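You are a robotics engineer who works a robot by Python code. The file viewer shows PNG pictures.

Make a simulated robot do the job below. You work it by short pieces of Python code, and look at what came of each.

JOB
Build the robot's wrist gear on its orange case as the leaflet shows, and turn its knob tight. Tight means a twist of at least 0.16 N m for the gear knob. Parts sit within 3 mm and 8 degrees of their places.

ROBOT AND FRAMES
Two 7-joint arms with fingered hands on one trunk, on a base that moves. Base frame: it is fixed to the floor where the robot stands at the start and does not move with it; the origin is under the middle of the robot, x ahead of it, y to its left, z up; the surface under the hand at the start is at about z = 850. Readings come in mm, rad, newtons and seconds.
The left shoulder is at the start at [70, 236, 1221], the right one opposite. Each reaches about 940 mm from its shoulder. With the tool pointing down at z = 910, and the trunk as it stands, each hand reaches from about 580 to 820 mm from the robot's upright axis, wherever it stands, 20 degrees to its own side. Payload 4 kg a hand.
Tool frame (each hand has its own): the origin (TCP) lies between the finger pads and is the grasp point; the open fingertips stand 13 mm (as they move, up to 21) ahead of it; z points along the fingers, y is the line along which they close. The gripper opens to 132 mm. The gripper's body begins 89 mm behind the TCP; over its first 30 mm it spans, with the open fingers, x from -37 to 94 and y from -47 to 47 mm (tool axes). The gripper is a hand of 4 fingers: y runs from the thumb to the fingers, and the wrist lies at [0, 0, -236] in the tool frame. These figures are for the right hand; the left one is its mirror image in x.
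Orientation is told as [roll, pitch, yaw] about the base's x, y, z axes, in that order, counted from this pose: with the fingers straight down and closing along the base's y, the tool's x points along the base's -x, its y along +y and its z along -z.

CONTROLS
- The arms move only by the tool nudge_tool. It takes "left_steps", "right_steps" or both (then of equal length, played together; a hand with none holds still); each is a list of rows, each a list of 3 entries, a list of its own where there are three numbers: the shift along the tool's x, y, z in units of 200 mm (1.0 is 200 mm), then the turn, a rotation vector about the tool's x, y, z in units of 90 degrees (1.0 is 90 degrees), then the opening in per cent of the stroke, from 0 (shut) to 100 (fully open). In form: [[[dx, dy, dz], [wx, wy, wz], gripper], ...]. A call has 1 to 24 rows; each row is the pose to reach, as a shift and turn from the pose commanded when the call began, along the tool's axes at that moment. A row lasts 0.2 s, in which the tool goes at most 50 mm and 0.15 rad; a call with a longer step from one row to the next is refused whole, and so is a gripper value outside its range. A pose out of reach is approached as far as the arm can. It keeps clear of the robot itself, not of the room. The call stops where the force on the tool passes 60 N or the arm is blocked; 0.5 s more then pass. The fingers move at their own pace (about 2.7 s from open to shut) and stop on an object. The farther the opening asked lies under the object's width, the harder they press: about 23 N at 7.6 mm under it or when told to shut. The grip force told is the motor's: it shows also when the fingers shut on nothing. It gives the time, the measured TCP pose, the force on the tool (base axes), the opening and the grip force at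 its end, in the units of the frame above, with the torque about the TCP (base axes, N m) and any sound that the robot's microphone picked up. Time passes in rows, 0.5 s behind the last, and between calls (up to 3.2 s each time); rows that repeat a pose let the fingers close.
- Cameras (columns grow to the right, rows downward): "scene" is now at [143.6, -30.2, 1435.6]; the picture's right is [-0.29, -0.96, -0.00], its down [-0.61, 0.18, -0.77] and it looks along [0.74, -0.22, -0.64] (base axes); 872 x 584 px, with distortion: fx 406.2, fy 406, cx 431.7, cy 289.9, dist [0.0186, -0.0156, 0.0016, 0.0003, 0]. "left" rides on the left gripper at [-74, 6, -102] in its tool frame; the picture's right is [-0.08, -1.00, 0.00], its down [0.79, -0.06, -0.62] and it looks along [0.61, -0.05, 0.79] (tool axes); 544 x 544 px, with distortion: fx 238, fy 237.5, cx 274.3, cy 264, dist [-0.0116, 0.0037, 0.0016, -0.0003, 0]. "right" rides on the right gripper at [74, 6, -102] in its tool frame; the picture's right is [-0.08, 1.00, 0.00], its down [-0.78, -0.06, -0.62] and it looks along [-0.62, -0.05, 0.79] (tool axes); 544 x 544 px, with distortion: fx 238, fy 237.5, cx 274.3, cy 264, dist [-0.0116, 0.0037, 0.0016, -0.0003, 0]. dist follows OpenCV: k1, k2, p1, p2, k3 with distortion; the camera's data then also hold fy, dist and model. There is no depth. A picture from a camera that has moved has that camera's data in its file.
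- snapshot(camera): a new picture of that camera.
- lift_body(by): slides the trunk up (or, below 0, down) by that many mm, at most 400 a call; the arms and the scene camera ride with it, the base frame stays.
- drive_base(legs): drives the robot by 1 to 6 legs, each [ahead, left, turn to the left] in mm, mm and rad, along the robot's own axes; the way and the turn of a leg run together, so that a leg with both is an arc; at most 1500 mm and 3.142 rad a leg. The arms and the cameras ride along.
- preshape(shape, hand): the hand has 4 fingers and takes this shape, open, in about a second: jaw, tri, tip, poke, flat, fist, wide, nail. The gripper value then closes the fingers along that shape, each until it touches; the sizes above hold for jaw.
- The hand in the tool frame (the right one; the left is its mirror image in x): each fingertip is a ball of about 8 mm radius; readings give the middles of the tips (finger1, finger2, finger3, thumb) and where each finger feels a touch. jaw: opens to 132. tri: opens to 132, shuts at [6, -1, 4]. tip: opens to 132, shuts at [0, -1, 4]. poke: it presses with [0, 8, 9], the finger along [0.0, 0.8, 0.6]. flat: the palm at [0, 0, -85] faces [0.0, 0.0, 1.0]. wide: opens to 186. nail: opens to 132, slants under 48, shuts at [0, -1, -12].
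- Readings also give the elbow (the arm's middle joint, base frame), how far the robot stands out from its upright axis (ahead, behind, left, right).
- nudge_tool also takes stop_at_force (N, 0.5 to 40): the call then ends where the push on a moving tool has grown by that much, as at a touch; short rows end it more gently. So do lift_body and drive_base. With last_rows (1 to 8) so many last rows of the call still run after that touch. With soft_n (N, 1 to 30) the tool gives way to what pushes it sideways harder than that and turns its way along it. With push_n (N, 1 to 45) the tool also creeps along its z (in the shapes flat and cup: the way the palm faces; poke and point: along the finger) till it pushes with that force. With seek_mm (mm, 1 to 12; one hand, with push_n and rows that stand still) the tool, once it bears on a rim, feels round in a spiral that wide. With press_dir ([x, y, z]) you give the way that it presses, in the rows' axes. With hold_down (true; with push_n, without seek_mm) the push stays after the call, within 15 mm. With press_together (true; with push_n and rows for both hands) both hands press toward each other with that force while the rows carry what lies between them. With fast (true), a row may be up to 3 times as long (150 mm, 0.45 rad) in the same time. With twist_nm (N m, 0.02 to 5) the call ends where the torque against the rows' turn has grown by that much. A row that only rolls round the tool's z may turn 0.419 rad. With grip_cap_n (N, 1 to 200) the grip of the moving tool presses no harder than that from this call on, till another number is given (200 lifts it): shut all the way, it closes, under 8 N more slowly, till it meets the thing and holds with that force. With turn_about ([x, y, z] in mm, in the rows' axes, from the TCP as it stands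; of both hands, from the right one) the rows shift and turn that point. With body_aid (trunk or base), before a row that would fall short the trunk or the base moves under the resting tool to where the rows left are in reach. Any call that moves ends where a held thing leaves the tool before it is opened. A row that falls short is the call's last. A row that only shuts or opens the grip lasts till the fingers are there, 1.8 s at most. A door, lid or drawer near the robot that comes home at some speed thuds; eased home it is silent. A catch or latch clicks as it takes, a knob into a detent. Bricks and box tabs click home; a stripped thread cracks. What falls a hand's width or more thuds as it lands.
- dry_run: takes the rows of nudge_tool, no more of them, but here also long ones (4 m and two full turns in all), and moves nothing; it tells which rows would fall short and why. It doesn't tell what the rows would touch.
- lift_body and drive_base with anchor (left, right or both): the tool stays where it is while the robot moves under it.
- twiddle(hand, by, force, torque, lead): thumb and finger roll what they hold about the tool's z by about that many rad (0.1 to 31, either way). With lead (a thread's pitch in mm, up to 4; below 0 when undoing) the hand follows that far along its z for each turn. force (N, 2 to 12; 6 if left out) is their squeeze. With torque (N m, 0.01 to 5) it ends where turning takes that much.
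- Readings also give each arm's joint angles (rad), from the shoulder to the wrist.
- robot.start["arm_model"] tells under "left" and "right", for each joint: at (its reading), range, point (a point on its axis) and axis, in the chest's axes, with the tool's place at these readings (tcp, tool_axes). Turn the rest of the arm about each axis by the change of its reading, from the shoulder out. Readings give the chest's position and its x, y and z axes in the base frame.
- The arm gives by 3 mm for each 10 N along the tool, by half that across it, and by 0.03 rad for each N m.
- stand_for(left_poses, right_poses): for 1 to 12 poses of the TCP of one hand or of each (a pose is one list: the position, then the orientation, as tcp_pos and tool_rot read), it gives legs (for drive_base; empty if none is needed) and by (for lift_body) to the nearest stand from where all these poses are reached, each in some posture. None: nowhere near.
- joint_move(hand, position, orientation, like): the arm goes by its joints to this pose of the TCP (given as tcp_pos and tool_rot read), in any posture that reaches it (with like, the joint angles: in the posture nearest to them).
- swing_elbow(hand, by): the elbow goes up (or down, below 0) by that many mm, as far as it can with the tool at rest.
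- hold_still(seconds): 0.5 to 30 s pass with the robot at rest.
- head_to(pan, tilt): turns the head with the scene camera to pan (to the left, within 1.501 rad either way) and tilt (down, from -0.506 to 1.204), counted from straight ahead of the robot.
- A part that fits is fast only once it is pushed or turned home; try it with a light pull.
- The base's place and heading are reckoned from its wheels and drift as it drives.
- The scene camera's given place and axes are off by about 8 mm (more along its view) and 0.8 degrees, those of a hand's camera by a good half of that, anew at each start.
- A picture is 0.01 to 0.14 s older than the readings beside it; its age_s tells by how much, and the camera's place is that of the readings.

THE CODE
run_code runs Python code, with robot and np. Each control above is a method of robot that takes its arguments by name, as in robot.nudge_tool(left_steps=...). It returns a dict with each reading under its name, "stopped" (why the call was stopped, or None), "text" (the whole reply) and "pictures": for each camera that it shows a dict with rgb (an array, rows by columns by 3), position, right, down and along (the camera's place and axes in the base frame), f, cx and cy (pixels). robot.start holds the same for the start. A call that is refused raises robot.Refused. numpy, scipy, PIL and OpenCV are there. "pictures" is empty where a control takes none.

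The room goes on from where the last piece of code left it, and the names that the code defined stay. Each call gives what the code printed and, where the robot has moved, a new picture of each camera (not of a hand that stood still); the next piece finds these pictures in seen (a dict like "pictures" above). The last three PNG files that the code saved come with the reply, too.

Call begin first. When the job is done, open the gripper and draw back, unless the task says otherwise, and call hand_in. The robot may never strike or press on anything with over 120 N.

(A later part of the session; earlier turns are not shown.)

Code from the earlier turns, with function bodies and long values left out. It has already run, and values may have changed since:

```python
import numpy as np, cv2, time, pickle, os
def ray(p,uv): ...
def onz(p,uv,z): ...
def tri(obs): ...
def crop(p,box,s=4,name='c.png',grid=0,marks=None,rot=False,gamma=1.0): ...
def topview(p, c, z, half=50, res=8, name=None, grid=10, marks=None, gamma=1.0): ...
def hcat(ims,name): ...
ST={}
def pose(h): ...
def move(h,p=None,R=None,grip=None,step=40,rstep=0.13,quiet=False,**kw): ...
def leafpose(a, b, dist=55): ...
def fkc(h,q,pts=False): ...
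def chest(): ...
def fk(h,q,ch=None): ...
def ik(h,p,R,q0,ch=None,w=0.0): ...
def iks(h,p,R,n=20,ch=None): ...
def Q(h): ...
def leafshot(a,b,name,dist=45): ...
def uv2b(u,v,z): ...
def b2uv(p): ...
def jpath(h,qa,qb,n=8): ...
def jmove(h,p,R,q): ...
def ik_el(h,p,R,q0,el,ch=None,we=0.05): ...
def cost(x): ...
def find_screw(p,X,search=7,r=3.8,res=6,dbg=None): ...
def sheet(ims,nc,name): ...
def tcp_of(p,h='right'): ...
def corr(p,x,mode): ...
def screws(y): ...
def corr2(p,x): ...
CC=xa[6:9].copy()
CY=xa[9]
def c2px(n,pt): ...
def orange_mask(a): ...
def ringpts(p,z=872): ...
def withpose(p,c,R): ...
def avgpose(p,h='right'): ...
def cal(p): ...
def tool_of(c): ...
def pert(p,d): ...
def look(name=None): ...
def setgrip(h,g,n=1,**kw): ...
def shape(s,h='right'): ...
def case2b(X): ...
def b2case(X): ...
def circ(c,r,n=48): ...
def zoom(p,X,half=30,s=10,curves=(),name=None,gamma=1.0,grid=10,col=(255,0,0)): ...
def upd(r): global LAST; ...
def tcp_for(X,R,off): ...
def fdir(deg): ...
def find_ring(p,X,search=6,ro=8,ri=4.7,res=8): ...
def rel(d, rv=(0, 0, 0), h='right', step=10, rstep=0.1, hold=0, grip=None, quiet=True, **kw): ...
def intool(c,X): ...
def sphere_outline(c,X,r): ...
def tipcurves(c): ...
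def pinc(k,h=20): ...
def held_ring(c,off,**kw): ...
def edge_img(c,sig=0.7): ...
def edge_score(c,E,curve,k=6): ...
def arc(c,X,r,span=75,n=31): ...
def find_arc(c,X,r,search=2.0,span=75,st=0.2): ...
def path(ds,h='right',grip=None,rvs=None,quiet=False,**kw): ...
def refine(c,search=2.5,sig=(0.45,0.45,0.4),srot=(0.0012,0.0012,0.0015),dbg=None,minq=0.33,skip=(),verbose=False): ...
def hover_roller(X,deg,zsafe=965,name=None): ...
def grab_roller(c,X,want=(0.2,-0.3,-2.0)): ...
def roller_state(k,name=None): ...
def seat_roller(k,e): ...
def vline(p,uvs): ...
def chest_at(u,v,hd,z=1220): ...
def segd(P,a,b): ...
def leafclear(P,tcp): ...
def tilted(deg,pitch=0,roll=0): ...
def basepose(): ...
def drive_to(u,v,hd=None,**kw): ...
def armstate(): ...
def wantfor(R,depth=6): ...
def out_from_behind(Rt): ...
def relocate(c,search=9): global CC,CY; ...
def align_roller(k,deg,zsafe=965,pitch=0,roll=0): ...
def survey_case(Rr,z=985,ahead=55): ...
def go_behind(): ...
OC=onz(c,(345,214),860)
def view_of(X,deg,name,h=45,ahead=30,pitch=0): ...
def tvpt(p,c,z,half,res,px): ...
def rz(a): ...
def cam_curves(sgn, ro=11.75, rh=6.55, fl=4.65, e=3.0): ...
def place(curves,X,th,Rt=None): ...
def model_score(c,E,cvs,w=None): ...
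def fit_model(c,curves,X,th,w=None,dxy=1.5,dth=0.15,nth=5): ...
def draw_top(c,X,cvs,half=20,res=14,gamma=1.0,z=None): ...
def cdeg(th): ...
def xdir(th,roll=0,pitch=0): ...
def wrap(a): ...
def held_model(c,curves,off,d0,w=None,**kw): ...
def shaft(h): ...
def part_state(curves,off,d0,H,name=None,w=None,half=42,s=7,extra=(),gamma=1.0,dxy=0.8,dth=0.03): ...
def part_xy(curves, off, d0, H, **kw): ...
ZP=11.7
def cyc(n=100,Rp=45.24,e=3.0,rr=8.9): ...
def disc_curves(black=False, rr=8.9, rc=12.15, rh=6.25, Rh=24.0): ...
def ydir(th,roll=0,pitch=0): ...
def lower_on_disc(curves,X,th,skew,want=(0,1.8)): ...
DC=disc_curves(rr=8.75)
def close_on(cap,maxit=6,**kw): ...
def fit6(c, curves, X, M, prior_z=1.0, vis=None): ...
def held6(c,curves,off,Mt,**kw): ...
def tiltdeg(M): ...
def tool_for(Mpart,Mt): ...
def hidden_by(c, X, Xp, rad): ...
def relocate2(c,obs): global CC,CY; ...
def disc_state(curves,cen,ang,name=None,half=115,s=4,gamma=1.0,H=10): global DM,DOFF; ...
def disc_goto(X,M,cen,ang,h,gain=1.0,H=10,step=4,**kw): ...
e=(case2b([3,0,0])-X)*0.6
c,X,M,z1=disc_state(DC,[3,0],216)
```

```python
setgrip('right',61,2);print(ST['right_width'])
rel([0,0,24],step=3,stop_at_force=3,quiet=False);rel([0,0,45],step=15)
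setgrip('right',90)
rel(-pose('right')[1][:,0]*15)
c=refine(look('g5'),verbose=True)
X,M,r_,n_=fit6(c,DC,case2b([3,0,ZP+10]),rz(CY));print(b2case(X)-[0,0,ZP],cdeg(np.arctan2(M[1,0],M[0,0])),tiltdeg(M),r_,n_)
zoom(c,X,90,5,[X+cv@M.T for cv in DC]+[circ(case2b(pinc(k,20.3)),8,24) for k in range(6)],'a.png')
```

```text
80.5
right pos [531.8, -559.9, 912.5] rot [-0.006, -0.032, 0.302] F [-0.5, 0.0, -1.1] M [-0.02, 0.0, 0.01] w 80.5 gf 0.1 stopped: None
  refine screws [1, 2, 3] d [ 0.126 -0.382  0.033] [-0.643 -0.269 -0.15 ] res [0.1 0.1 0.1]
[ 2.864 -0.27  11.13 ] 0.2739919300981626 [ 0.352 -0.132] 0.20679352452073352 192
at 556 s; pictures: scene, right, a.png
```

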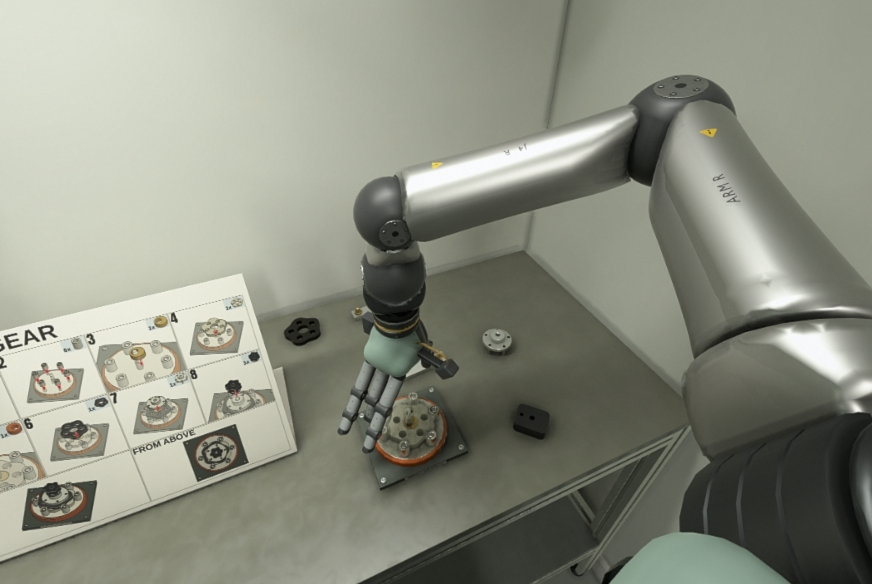

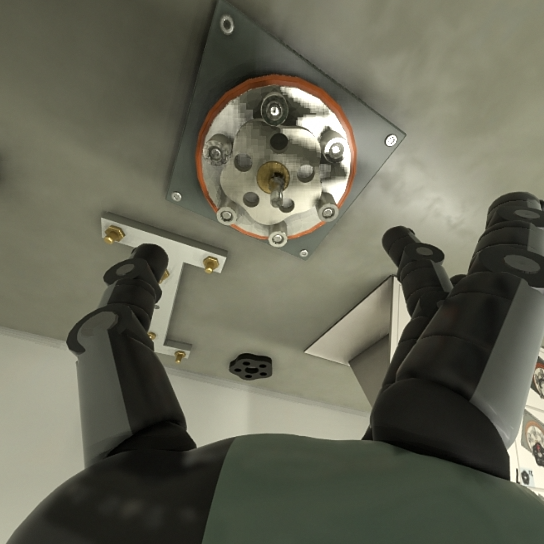

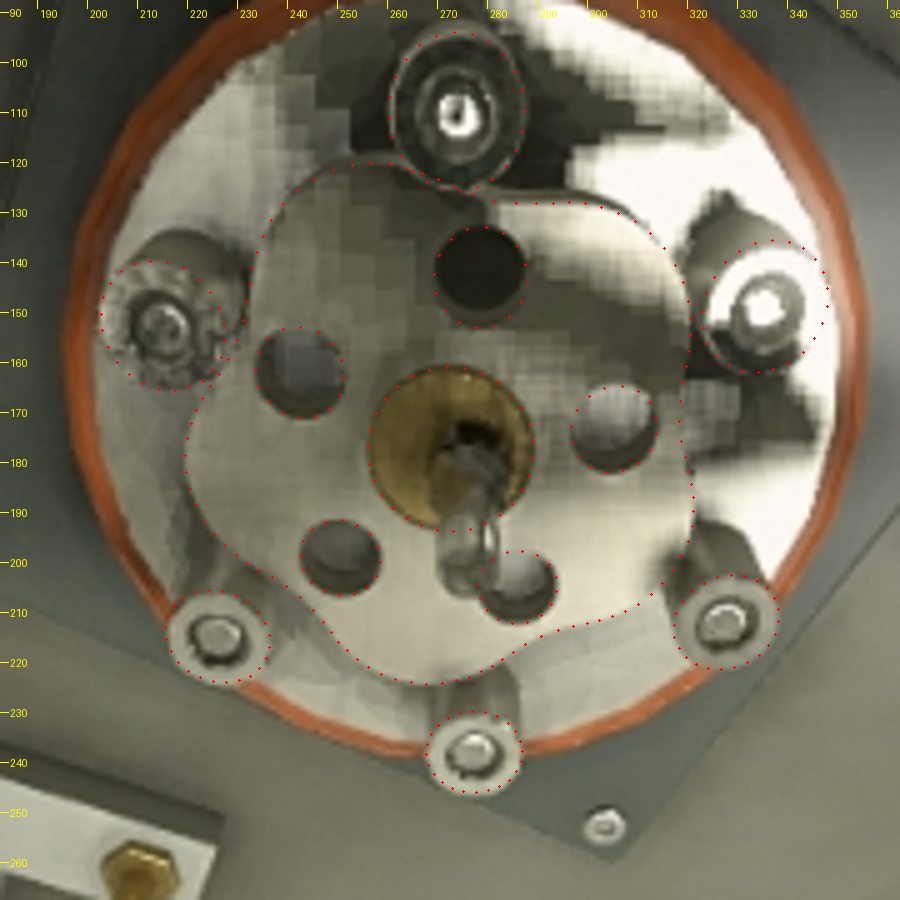

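```python
move('right',uv2b(660,-370,1000),fdir(205),step=25,quiet=True,grip=28)
drive_to(100,-240,0);armstate()
move('right',uv2b(570,-430,1000),fdir(195),step=25,quiet=True)
drive_to(90,620,0);upd(robot.head_to(pan=-0.3,tilt=0.8));armstate()
move('right',uv2b(585,465,975),fdir(190),step=25,quiet=True)
c=look('h0');topview(c,OC,861,70,6,'a.png')
```

```text
base [  98.1 -237.8   -0.1] None
  q [ 2.054  0.787 -2.082  2.084 -1.271  0.215  1.042] elbow [ 411. -703. 1391.] tcp [ 563.6 -467.6 1002.1] leaf clearance 321 chest z 1280.9
base [ 89.1 614.3   0.2] None
  q [ 2.018  0.688 -2.044  2.053 -1.253  0.22   1.052] elbow [ 428.  180. 1393.] tcp [559.6 421.7 999.1] leaf clearance 370 chest z 1280.6
at 567 s; pictures: scene, right, left, a.png
```

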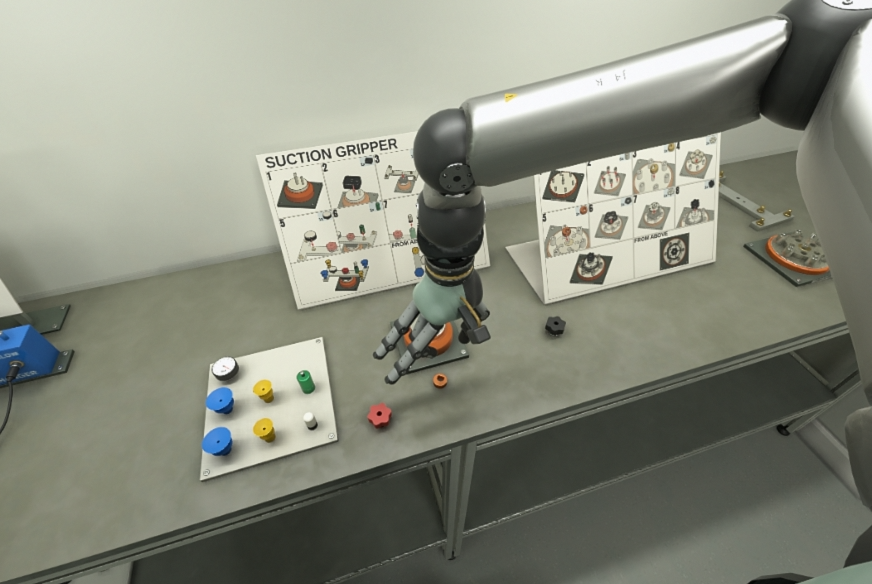

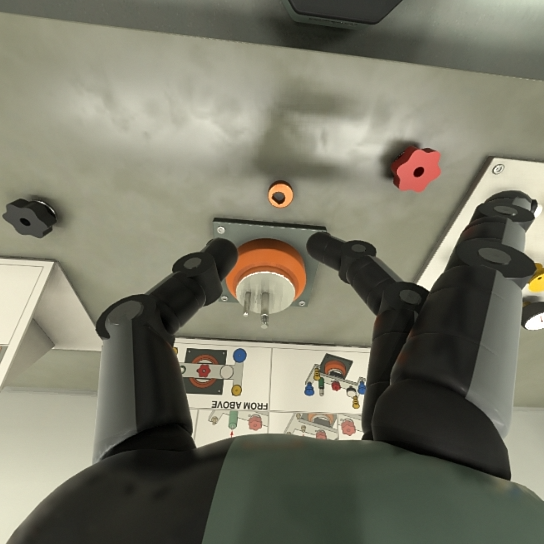

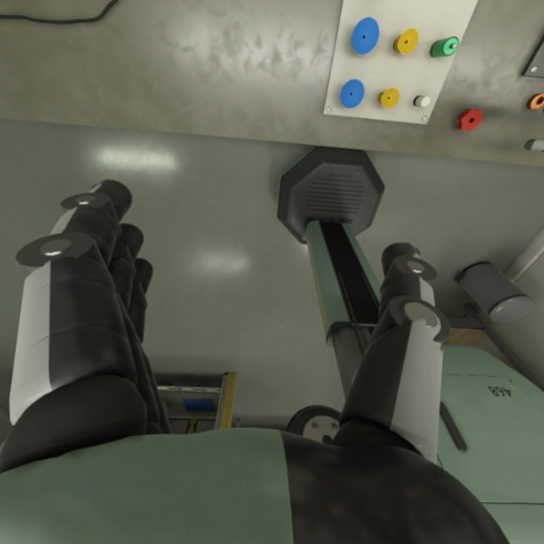

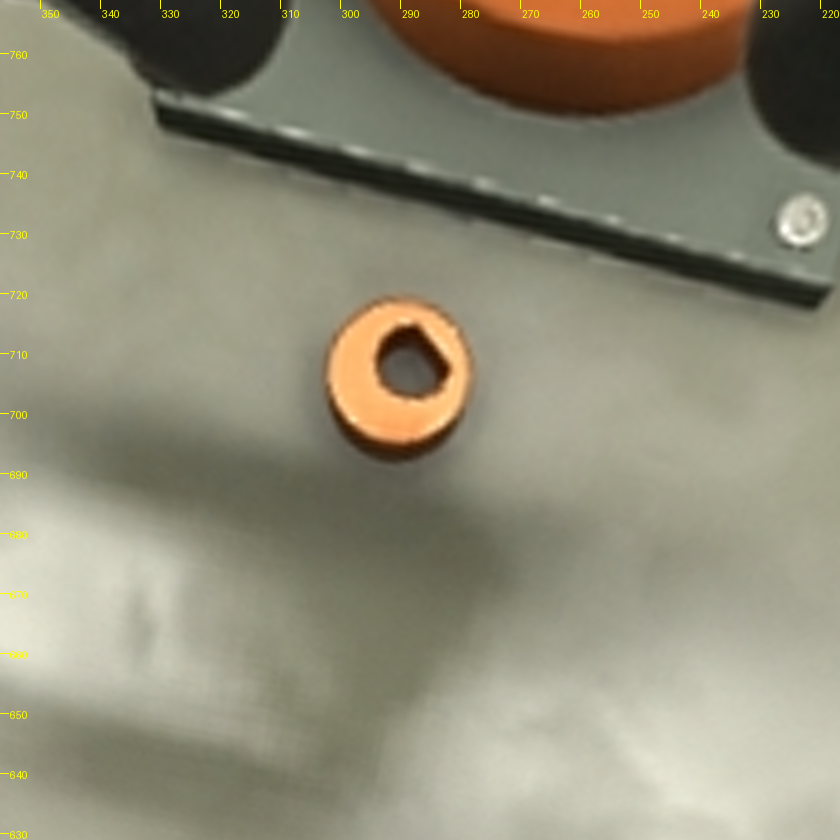

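```python
CO=cam_curves(-1)
OCX,OCT,s_=fit_model(c,CO,[708.6,287.8,861],np.radians(-52),dxy=1,dth=0.1);print(b2uv(OCX),cdeg(OCT),s_)
move('right',uv2b(600,440,985),fdir(260),step=25,quiet=True);c2=look('h1')
hcat([crop(c,(215,240,315,340),6,None,grid=10),zoom(c2,uv2b(683,465,920),60,5)],'a.png')
X,th,s_=fit_model(c2,CO,OCX,OCT,dxy=1,dth=0.1);print(b2uv(X),cdeg(th),s_)
```

```text
[600.959 473.039 861.   ] 52.53999399434562 2.0712932138867948
[601.139 472.874 861.   ] 56.1322522283661 2.2198850975353333
at 569 s; pictures: scene, right, a.png
```

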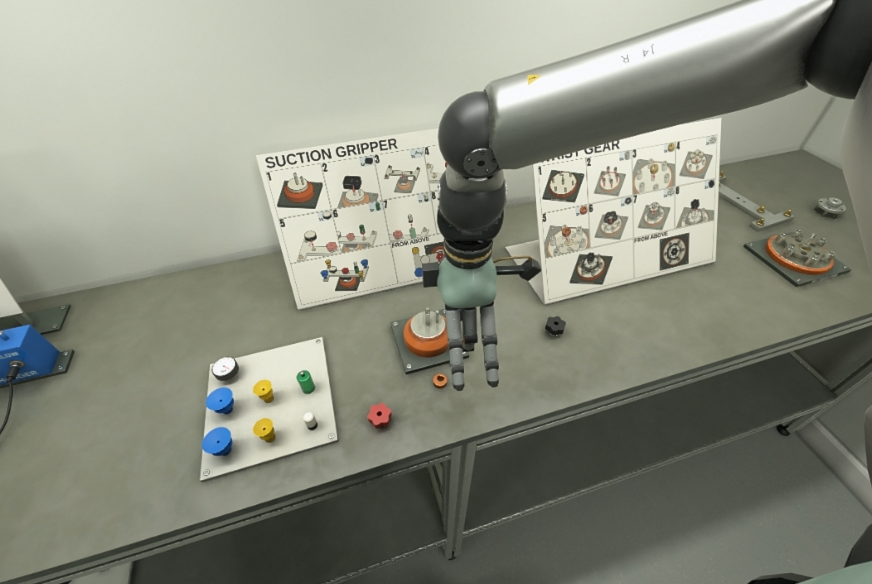

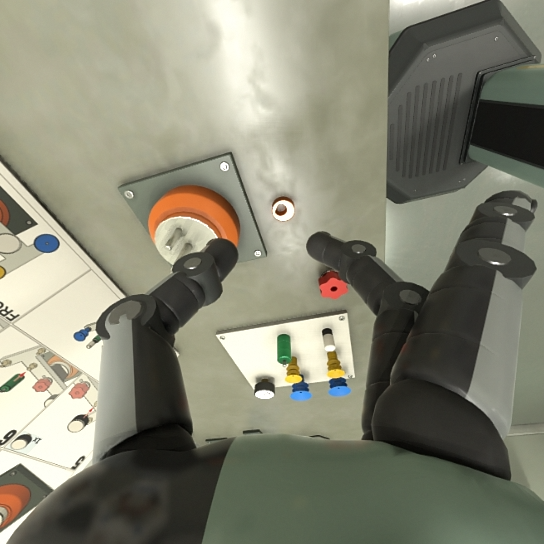

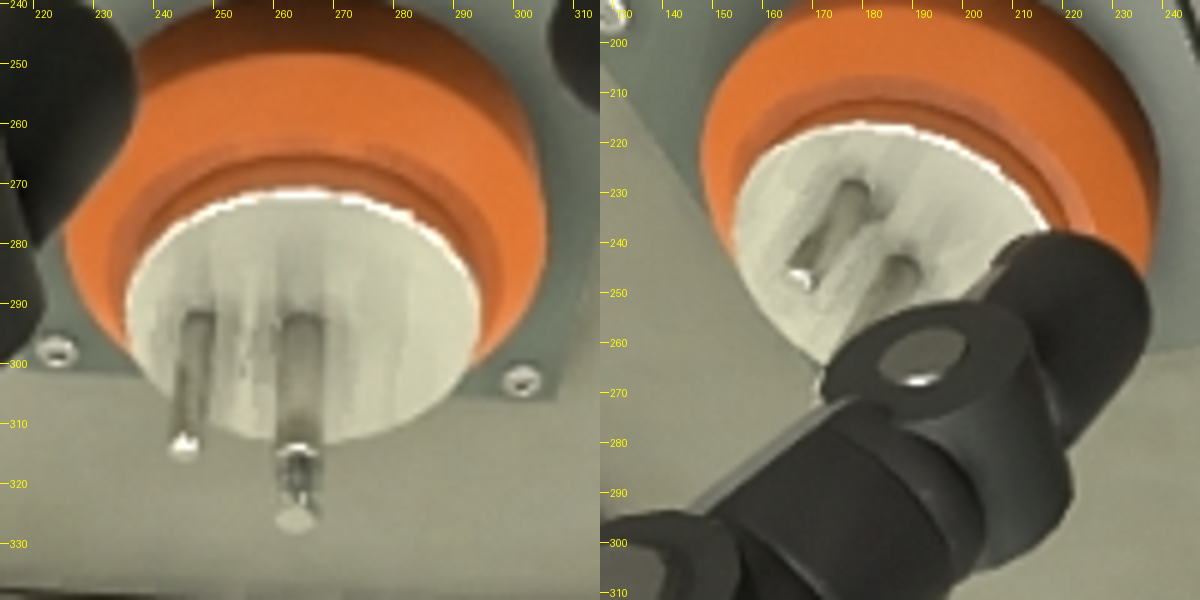

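```python
S1,res=tri([(c,(245,314)),(c2,(167.5,247.5))]);print(b2uv(S1),res)
Sb,res=tri([(c,(264.5,294.5)),(c2,(187.5,246.5))]);print(b2uv(Sb),res)
v=ray(c,(263.5,325.5));hd=np.linalg.norm(Sb[:2]-c['position'][:2]);S2=c['position']+v*hd/np.linalg.norm(v[:2]);print(b2uv(S2))
print('plate edge',[b2uv(x) for x in onz(c,[(214,221),(325,230)],859)])
OCT=CY+np.radians(54.3);OCX=(X+OCX)/2;cen=OCX-rz(OCT)@[3,0,0];Rr=xdir(OCT);T=tcp_for(cen,Rr,[0,-0.7,3.5])
for n,pt in[('cam',(84,6,-100)),('cam low',(74,6,-80)),('thumb',(0,-27,3)),('thumb dip',(0,-44,-12)),('thumbk',(0,-68,-45)),('f1',(23,80,4))]:
    q_=T+Rr@np.array(pt,float);print(n,b2uv(q_).round(),'to body axis %.0f'%np.linalg.norm((q_-Sb)[:2]),'to short stud %.0f'%np.linalg.norm((q_-S1)[:2]))
```

```text
[691.29  450.564 929.436] [array([0.1, 0.3]), array([ 0.2, -0.3])]
[691.107 468.349 902.167] [array([0.2, 0.4]), array([ 0.3, -0.4])]
[691.102 468.45  941.265]
plate edge [array([633.07 , 410.545, 859.   ]), array([632.205, 526.262, 859.   ])]
cam [663. 421. 964.] to body axis 55 to short stud 41
cam low [655. 426. 944.] to body axis 55 to short stud 43
thumb [614. 496. 862.] to body axis 82 to short stud 90
thumb dip [624. 510. 876.] to body axis 79 to short stud 90
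thumbk [637. 530. 910.] to body axis 81 to short stud 96
f1 [571. 396. 860.] to body axis 141 to short stud 132
at 569 s; pictures: none, as the robot has not moved
```

```python
move('right',np.r_[T[:2],985],Rr,step=25,quiet=True)
move('right',np.r_[T[:2],900],Rr,step=10,quiet=True,stop_at_force=4)
c=look('h2');OCX,OCT,s_=fit_model(c,CO,OCX,OCT,dxy=1,dth=0.05);print(b2uv(OCX),cdeg(OCT),s_);z1=draw_top(c,OCX,place(CO,OCX,OCT))
cen=OCX-rz(OCT)@[3,0,0];t,R=tool_of(c)
rel(np.r_[(cen-R@[0,-0.7,0])[:2],870]-t,step=5,stop_at_force=3)
c=look();X,th,s_=fit_model(c,CO,OCX,OCT,dxy=0.7,dth=0.03);cen=X-rz(th)@[3,0,0];e=intool(c,cen);print(cdeg(th),e)
t,R=tool_of(c);e=R@np.r_[e[:2]-[0,-0.7],0]
path([[e[0]*.8,e[1]*.8,-z] for z in np.arange(0.7,9.5,0.7)],stop_at_force=2)
c=look('h3');X,th,s_=fit_model(c,CO,X,th,dxy=0.7,dth=0.03);cen=X-rz(th)@[3,0,0];t,R=tool_of(c);print(cdeg(th),s_,intool(c,cen),np.degrees(wrap(th-np.arctan2(R[1,0],R[0,0]))))
hcat([z1,zoom(c,cen,45,7,place(CO,X,th))],'a.png');armstate()
```

```text
[601.98  472.686 861.   ] 53.84396553969029 1.370603871853324
54.740899579852794 [-0.12  -0.33   9.165]
   >> stopped in row 12 (right hand): the force on the tool changed by as much as was asked; the commanded pose now lies on the row's line, as far along as the tool got
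right pos [706.2, 288.4, 864.3] rot [0.002, 0.002, 2.245] F [0.6, -0.6, 0.2] M [0.0, 0.05, 0.02] w 37.5 gf 0.1 stopped: stopped in row 12 (right hand): the force on the tool changed by as much as was asked; the commanded pose now lies on the row's line, as far along as the tool got
52.675490650694684 1.34798642568867 [ 0.976 -0.447  2.804] -1.6441097659972457
  q [ 1.796  0.415 -2.231  1.775 -0.977  0.089 -1.206] elbow [ 488.  261. 1334.] tcp [598.5 472.9 864.3] leaf clearance 373 chest z 1279.5
at 580 s; pictures: scene, right, a.png
```

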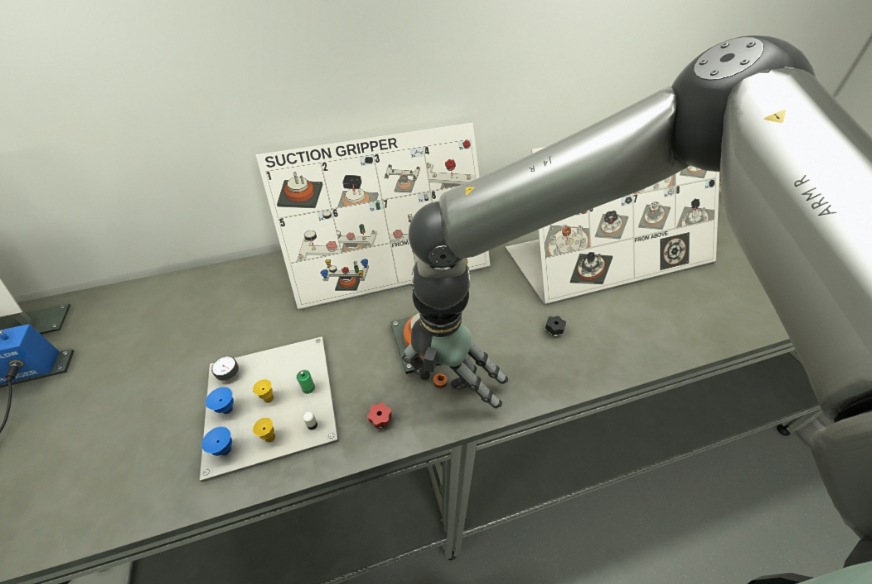

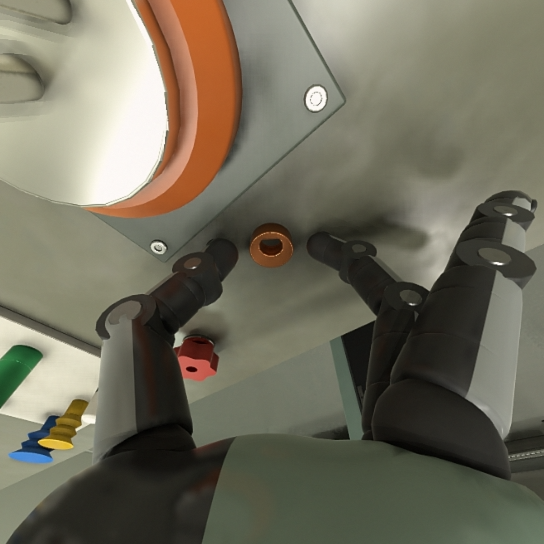

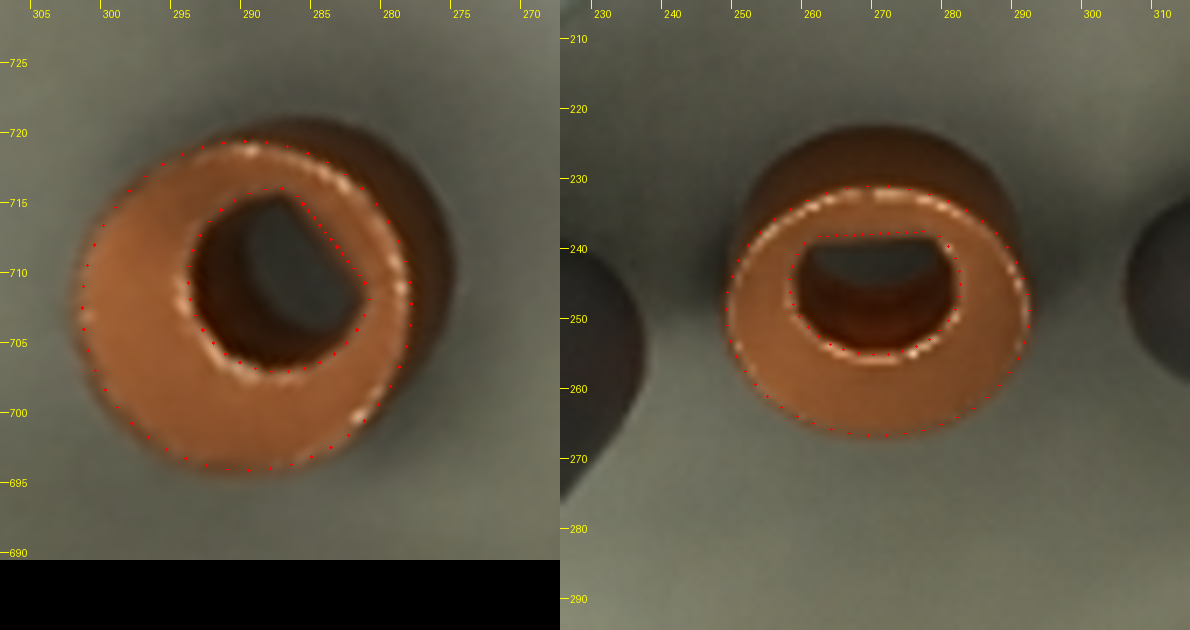

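```python
ok=close_on(8)
c=look();X,th,s_=fit_model(c,CO,X,th,dxy=0.7,dth=0.03);t,R=tool_of(c);COFF=intool(c,X);CD=wrap(th-np.arctan2(R[1,0],R[0,0]));print(ok,COFF,np.degrees(CD),s_)
if ok:
    rel([0,0,8],step=2);zs=[]
    for i in range(2):
        upd(robot.hold_still(seconds=2))
        c=look();X,th,o_,d_,s_=held_model(c,CO,COFF,CD,dxy=0.7,dth=0.03);print(o_,np.degrees(d_),s_,ST['right_width'],ST['right_mean force'])
        zs.append(zoom(c,X,40,8,place(CO,X,th)+[arc(c,X-rz(th)@[3,0,0]-[0,0,10],11.75)]))
    hcat(zs,'a.png')
```

```text
close w 20.9 gf 7.7 F [0.7, -0.5, 1.1] ['right_touch: [-, [-0.8, 11.5, 5.0], -, [-0.5, -13.0, 5.4]]']
  close w 20.8 gf 8.3 F [-0.1, 0.4, -0.2] ['right_touch: [-, [-1.9, 10.6, 5.4], -, [0.0, -13.9, 5.6]]']
True [ 2.751 -0.273  3.882] -4.650649919371046 1.184457926486145
[ 2.828 -0.342  3.882] -3.017304032945882 1.0412642962916168 20.8 [0.05, -0.03, -0.26]
[ 2.831 -0.349  3.882] -3.00958793007117 1.0295513199858513 20.8 [0.15, -0.12, -0.22]
at 588 s; pictures: scene, right, a.png
```

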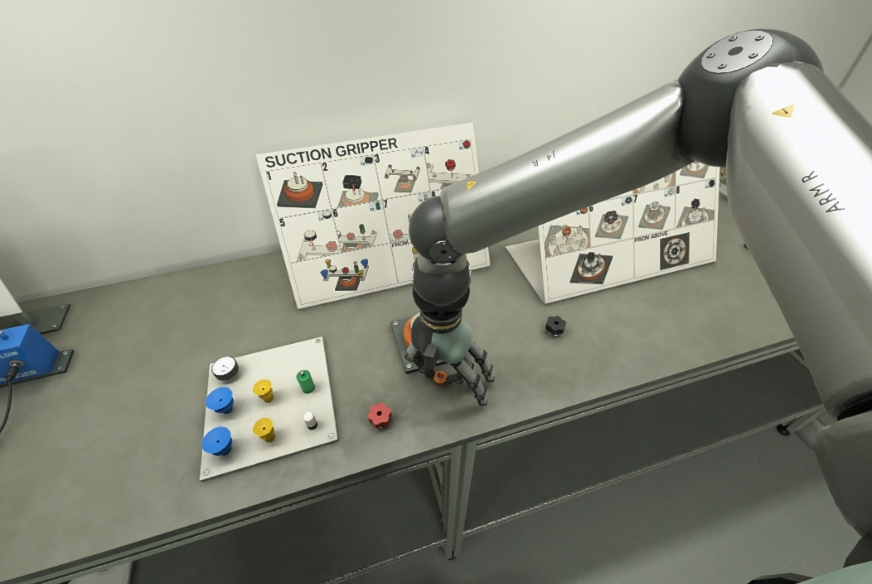

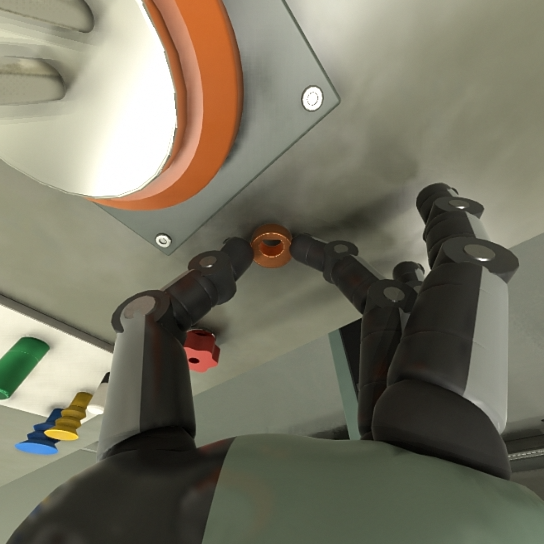

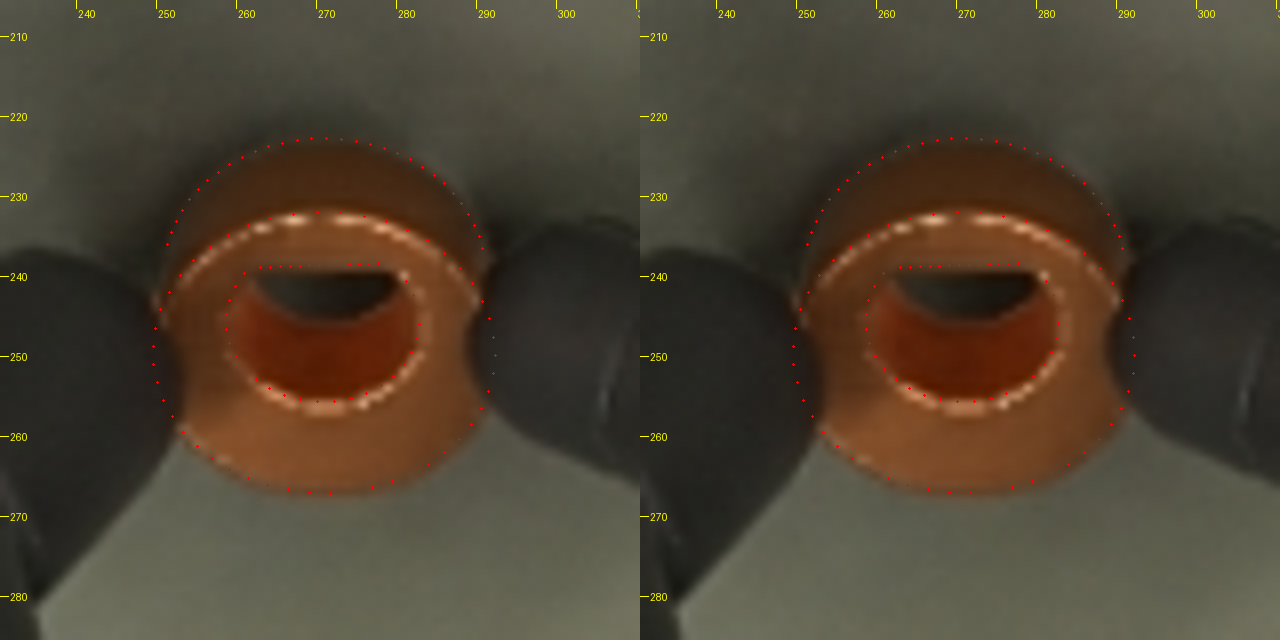

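```python
CD=np.radians(-4);COFF=o_.copy()
rel([0,0,110],step=12)
move('right',uv2b(560,420,985),xdir(CY-CD),step=15,rstep=0.08,quiet=True)
r=drive_to(100,-172,0);upd(robot.head_to(pan=-0.3,tilt=0.75))
Rr=xdir(CY-CD)
move('right',np.r_[CC[:2],985]-rz(CY)@[35,0,0],Rr,step=20,quiet=True)
ok,dbg=relocate(look(),search=16)
if ok: ok,dbg=survey_case(xdir(CY-CD),ahead=32)
if ok:
    Rr=xdir(CY-CD);move('right',tcp_for(case2b([1,0,ZP+64]),Rr,COFF),Rr,step=12,quiet=True)
    c,X,th,z1=part_xy(CO,COFF,CD,10,extra=[circ(shaft(49.3),4)]);hcat([z1]+dbg,'a.png')
else: hcat(dbg,'a.png')
armstate()
```

```text
base [  92.2 -178.2   -0.2] None
  relocate [1, 2] shift [-3.74  -0.734] dyaw -0.0014 dz 0.09 res [-0. -0.  0. -0.]
  relocate [0, 1, 2, 3] shift [ 0.183 -0.287] dyaw -0.0020 dz -0.60 res [ 0.   0.   0.1  0.   0.   0.2 -0.1 -0.1]
  relocate [0, 1, 2, 3] shift [-1.154 -0.029] dyaw 0.0011 dz 0.03 res [-0.1  0.   0.   0.   0.  -0.  -0.  -0. ]
  scr 2 in tool [2.708 0.111 3.882] q 1.79 | case xy [0.88 0.41] bottom h 53.3 ang -0.2 F [0.0, 0.2, -1.3] w 19.9
  q [ 1.88   0.541 -2.142  1.623 -1.145  0.243 -0.586] elbow [ 465. -575. 1359.] tcp [ 662.9 -386.7  940.7] leaf clearance 190 chest z 1279.4
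at 603 s; pictures: scene, right, left, a.png
```

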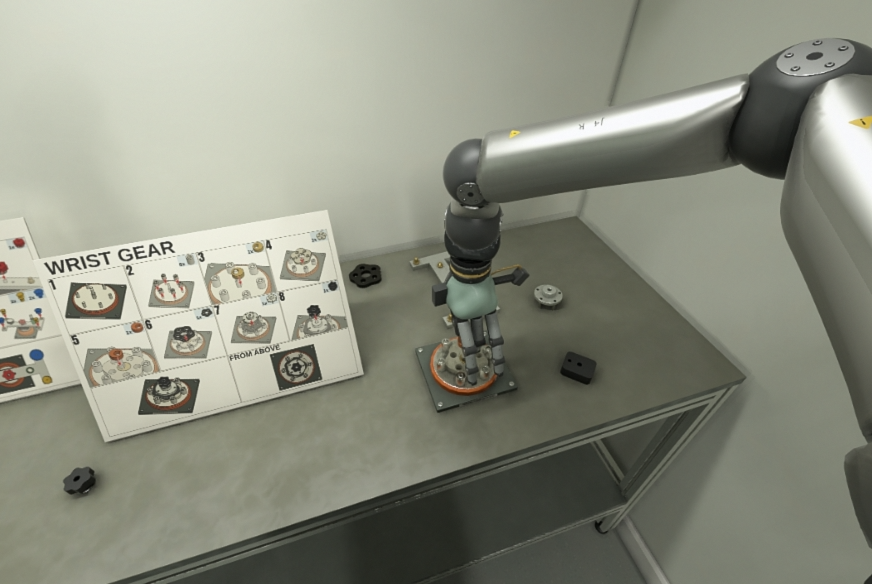

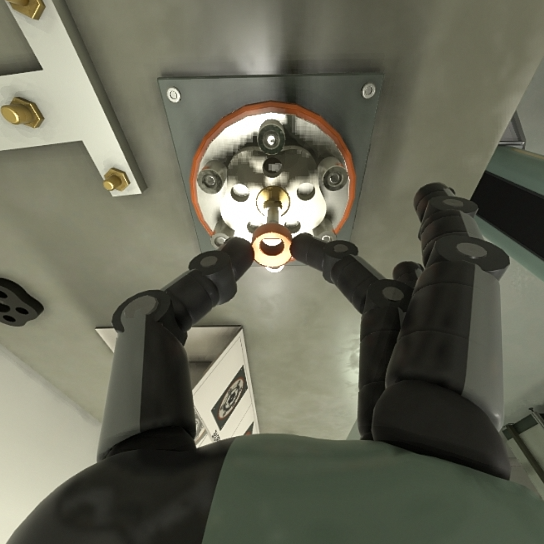

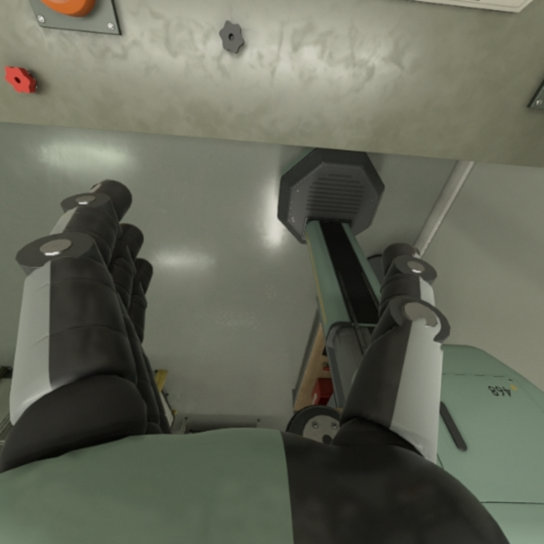

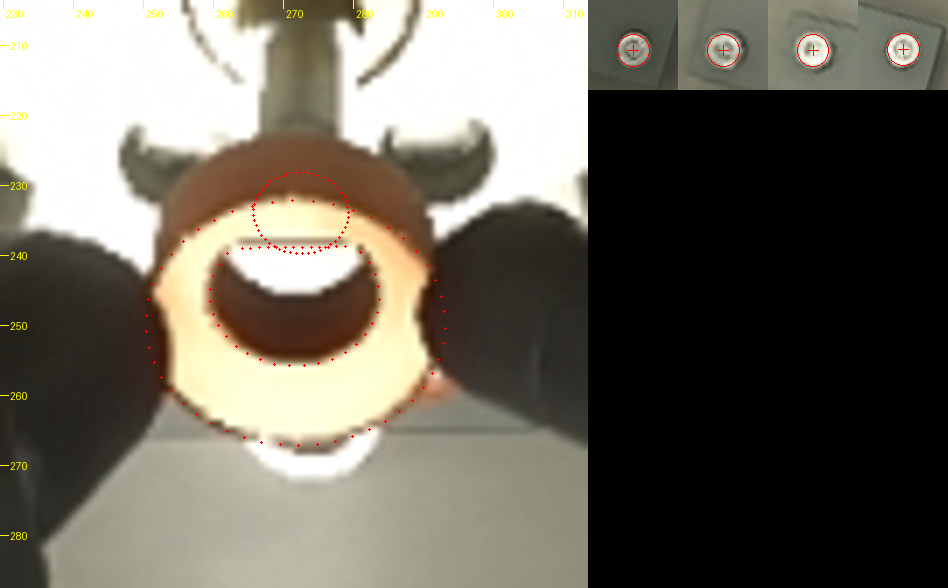

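```python
e=(case2b([1.0,0,ZP+62])-X)*0.7
r=path([[e[0],e[1],-z] for z in np.arange(1.5,30.5,1.5)],stop_at_force=3)
c,X,th,z2=part_xy(CO,COFF,CD,10,extra=[circ(shaft(49.3),4)]);z2.save('a.png')
```

```text
right pos [528.3, -555.4, 912.3] rot [-0.001, -0.004, 1.36] F [0.6, 0.0, -1.1] M [0.01, 0.0, -0.02] w 19.9 gf 7.9 stopped: None
  scr 2 in tool [2.595 0.097 3.882] q 1.51 | case xy [ 0.63  -0.411] bottom h 24.0 ang -0.2 F [0.6, 0.0, -1.1] w 19.9
at 608 s; pictures: scene, right, a.png
```

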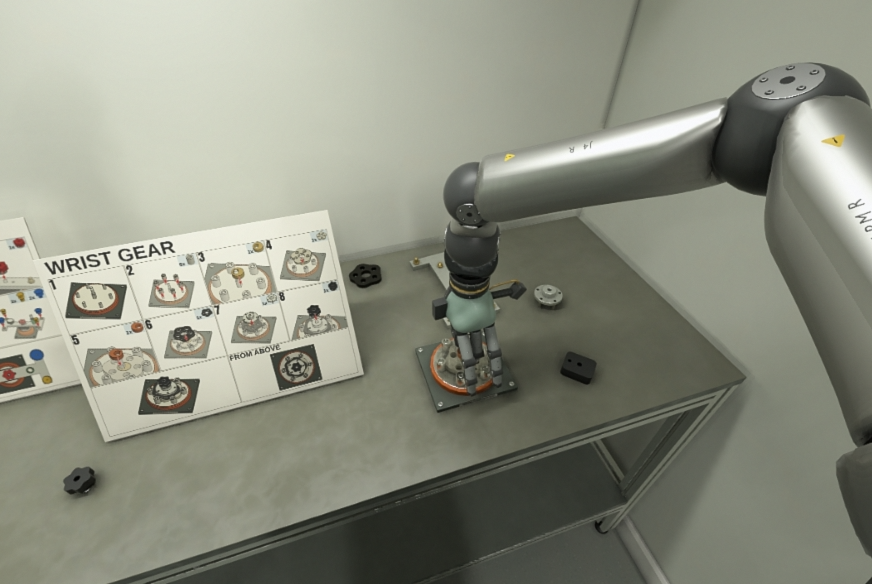

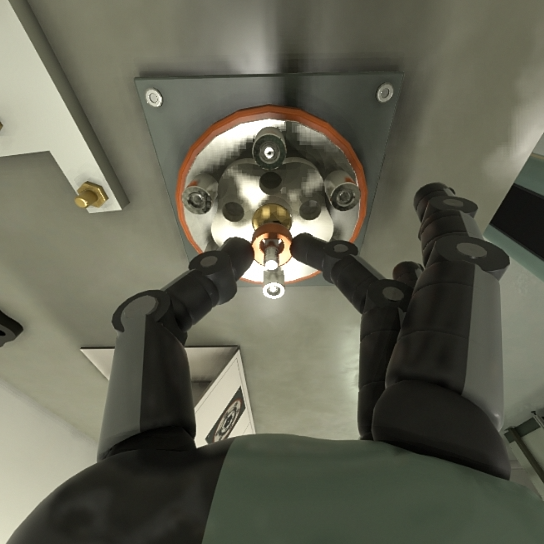

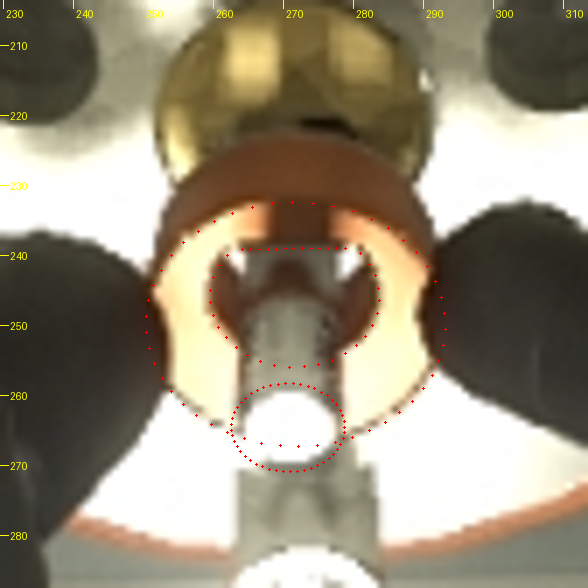

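```python
e=(case2b([0.2,0,0])-X)*0.7;VERB=True
r=path([[e[0],e[1],-z] for z in np.arange(0.8,18,0.8)],stop_at_force=3.5);VERB=False
c,X,th,z2=part_xy(CO,COFF,CD,10,extra=[circ(shaft(49.3),4)]);z2.save('a.png')
```

```text
>> right_touch: [-, [-0.9, 10.8, 4.8], -, [0.7, -12.0, 4.5]]
   >> stopped in row 19 (right hand): the force on the tool changed by as much as was asked; the commanded pose now lies on the row's line, as far along as the tool got
right pos [528.8, -556.1, 898.5] rot [-0.001, -0.004, 1.36] F [1.7, 0.0, 0.5] M [0.05, -0.06, 0.0] w 19.8 gf 8.3 stopped: stopped in row 19 (right hand): the force on the tool changed by as much as was asked; the commanded pose now lies on the row's line, as far along as the tool got
  scr 1 in tool [ 2.121 -0.465  3.886] q 1.35 | case xy [0.091 0.181] bottom h 11.1 ang -0.2 F [1.7, 0.0, 0.5] w 19.8
at 612 s; pictures: scene, right, a.png
```

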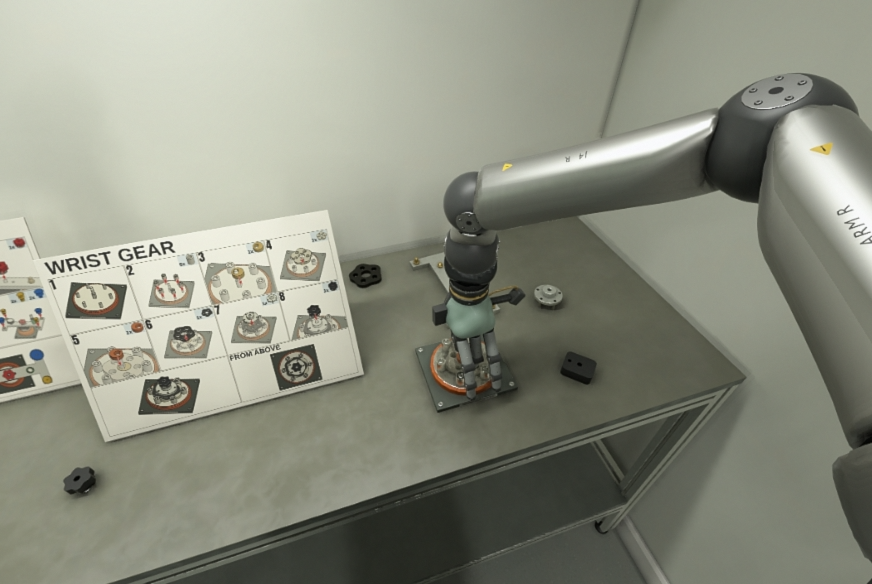

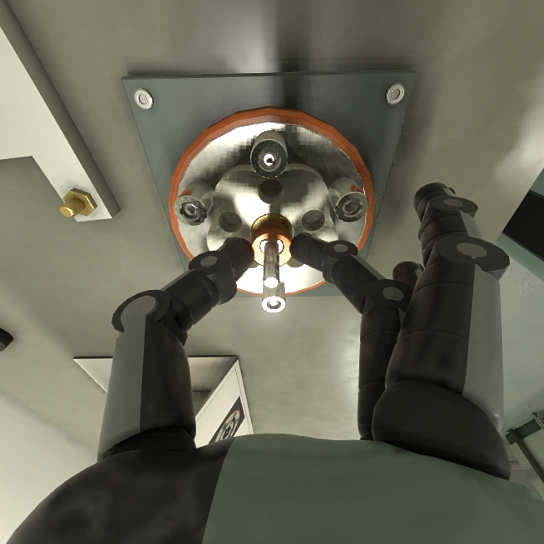

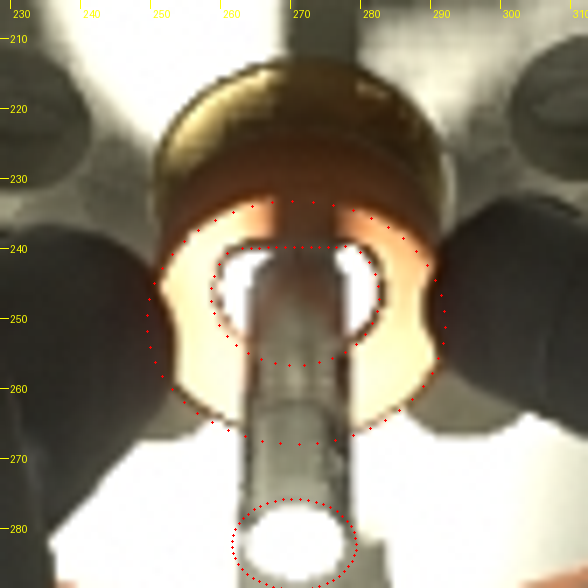

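```python
setgrip('right',23);rel([0,0,15],step=4,stop_at_force=4);rel([0,0,45],step=15)
setgrip('right',70)
move('right',case2b([0,-10,0])*[1,1,0]+[0,0,950],tilted(180,22),step=15,quiet=True);c=refine(look('h4'),verbose=True)
X=shaft(20);z=zoom(c,shaft(12),70,6,place(CO,X,CY)+place(DC,case2b([3,0,ZP+10]),CY)+[circ(case2b(pinc(k,20.3)),8,24) for k in range(6)],'a.png')
X,th,s_=fit_model(c,CO,shaft(20),CY,dxy=0.7,dth=0.02);print(b2case(X),cdeg(th),s_)
rel([0,0,35],step=15)
ok=go_behind()
c=look('i0');DB=disc_curves(black=True,rr=8.75)
BX,BT,s_=fit_model(c,DB,uv2b(979,-274,861),CY+np.radians(211),dxy=5,dth=0.1);print(b2uv(BX),cdeg(BT),s_)
draw_top(c,BX,place(DB,BX,BT),half=50,res=7,gamma=0.6).save('b.png')
```

```text
refine screws [0, 1, 2, 3] d [-0.4    0.479  0.244] [ 0.578 -0.635 -0.998] res [0.3 0.  0.2 0.2]
[ 0.21  -0.344 31.7  ] -5.285503126379837 1.072335361721195
base [ 169.2 -216.2   46.1] None
  q [ 0.696  1.838 -0.911  1.681 -1.115  0.082  0.417] elbow [ 614. -584. 1345.] tcp [ 925.2 -407.3  985.4] leaf clearance 206 chest z 1280.5
  q [ 2.011  1.255 -2.297  1.365 -1.183  0.103  0.696] elbow [ 704. -460. 1316.] tcp [ 964.6 -271.5  935.2] leaf clearance 96 chest z 1279.8
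[ 978.899 -270.925  861.   ] -151.82099012786557 0.9440599844655376
at 643 s; pictures: scene, right, left, a.png, b.png
```

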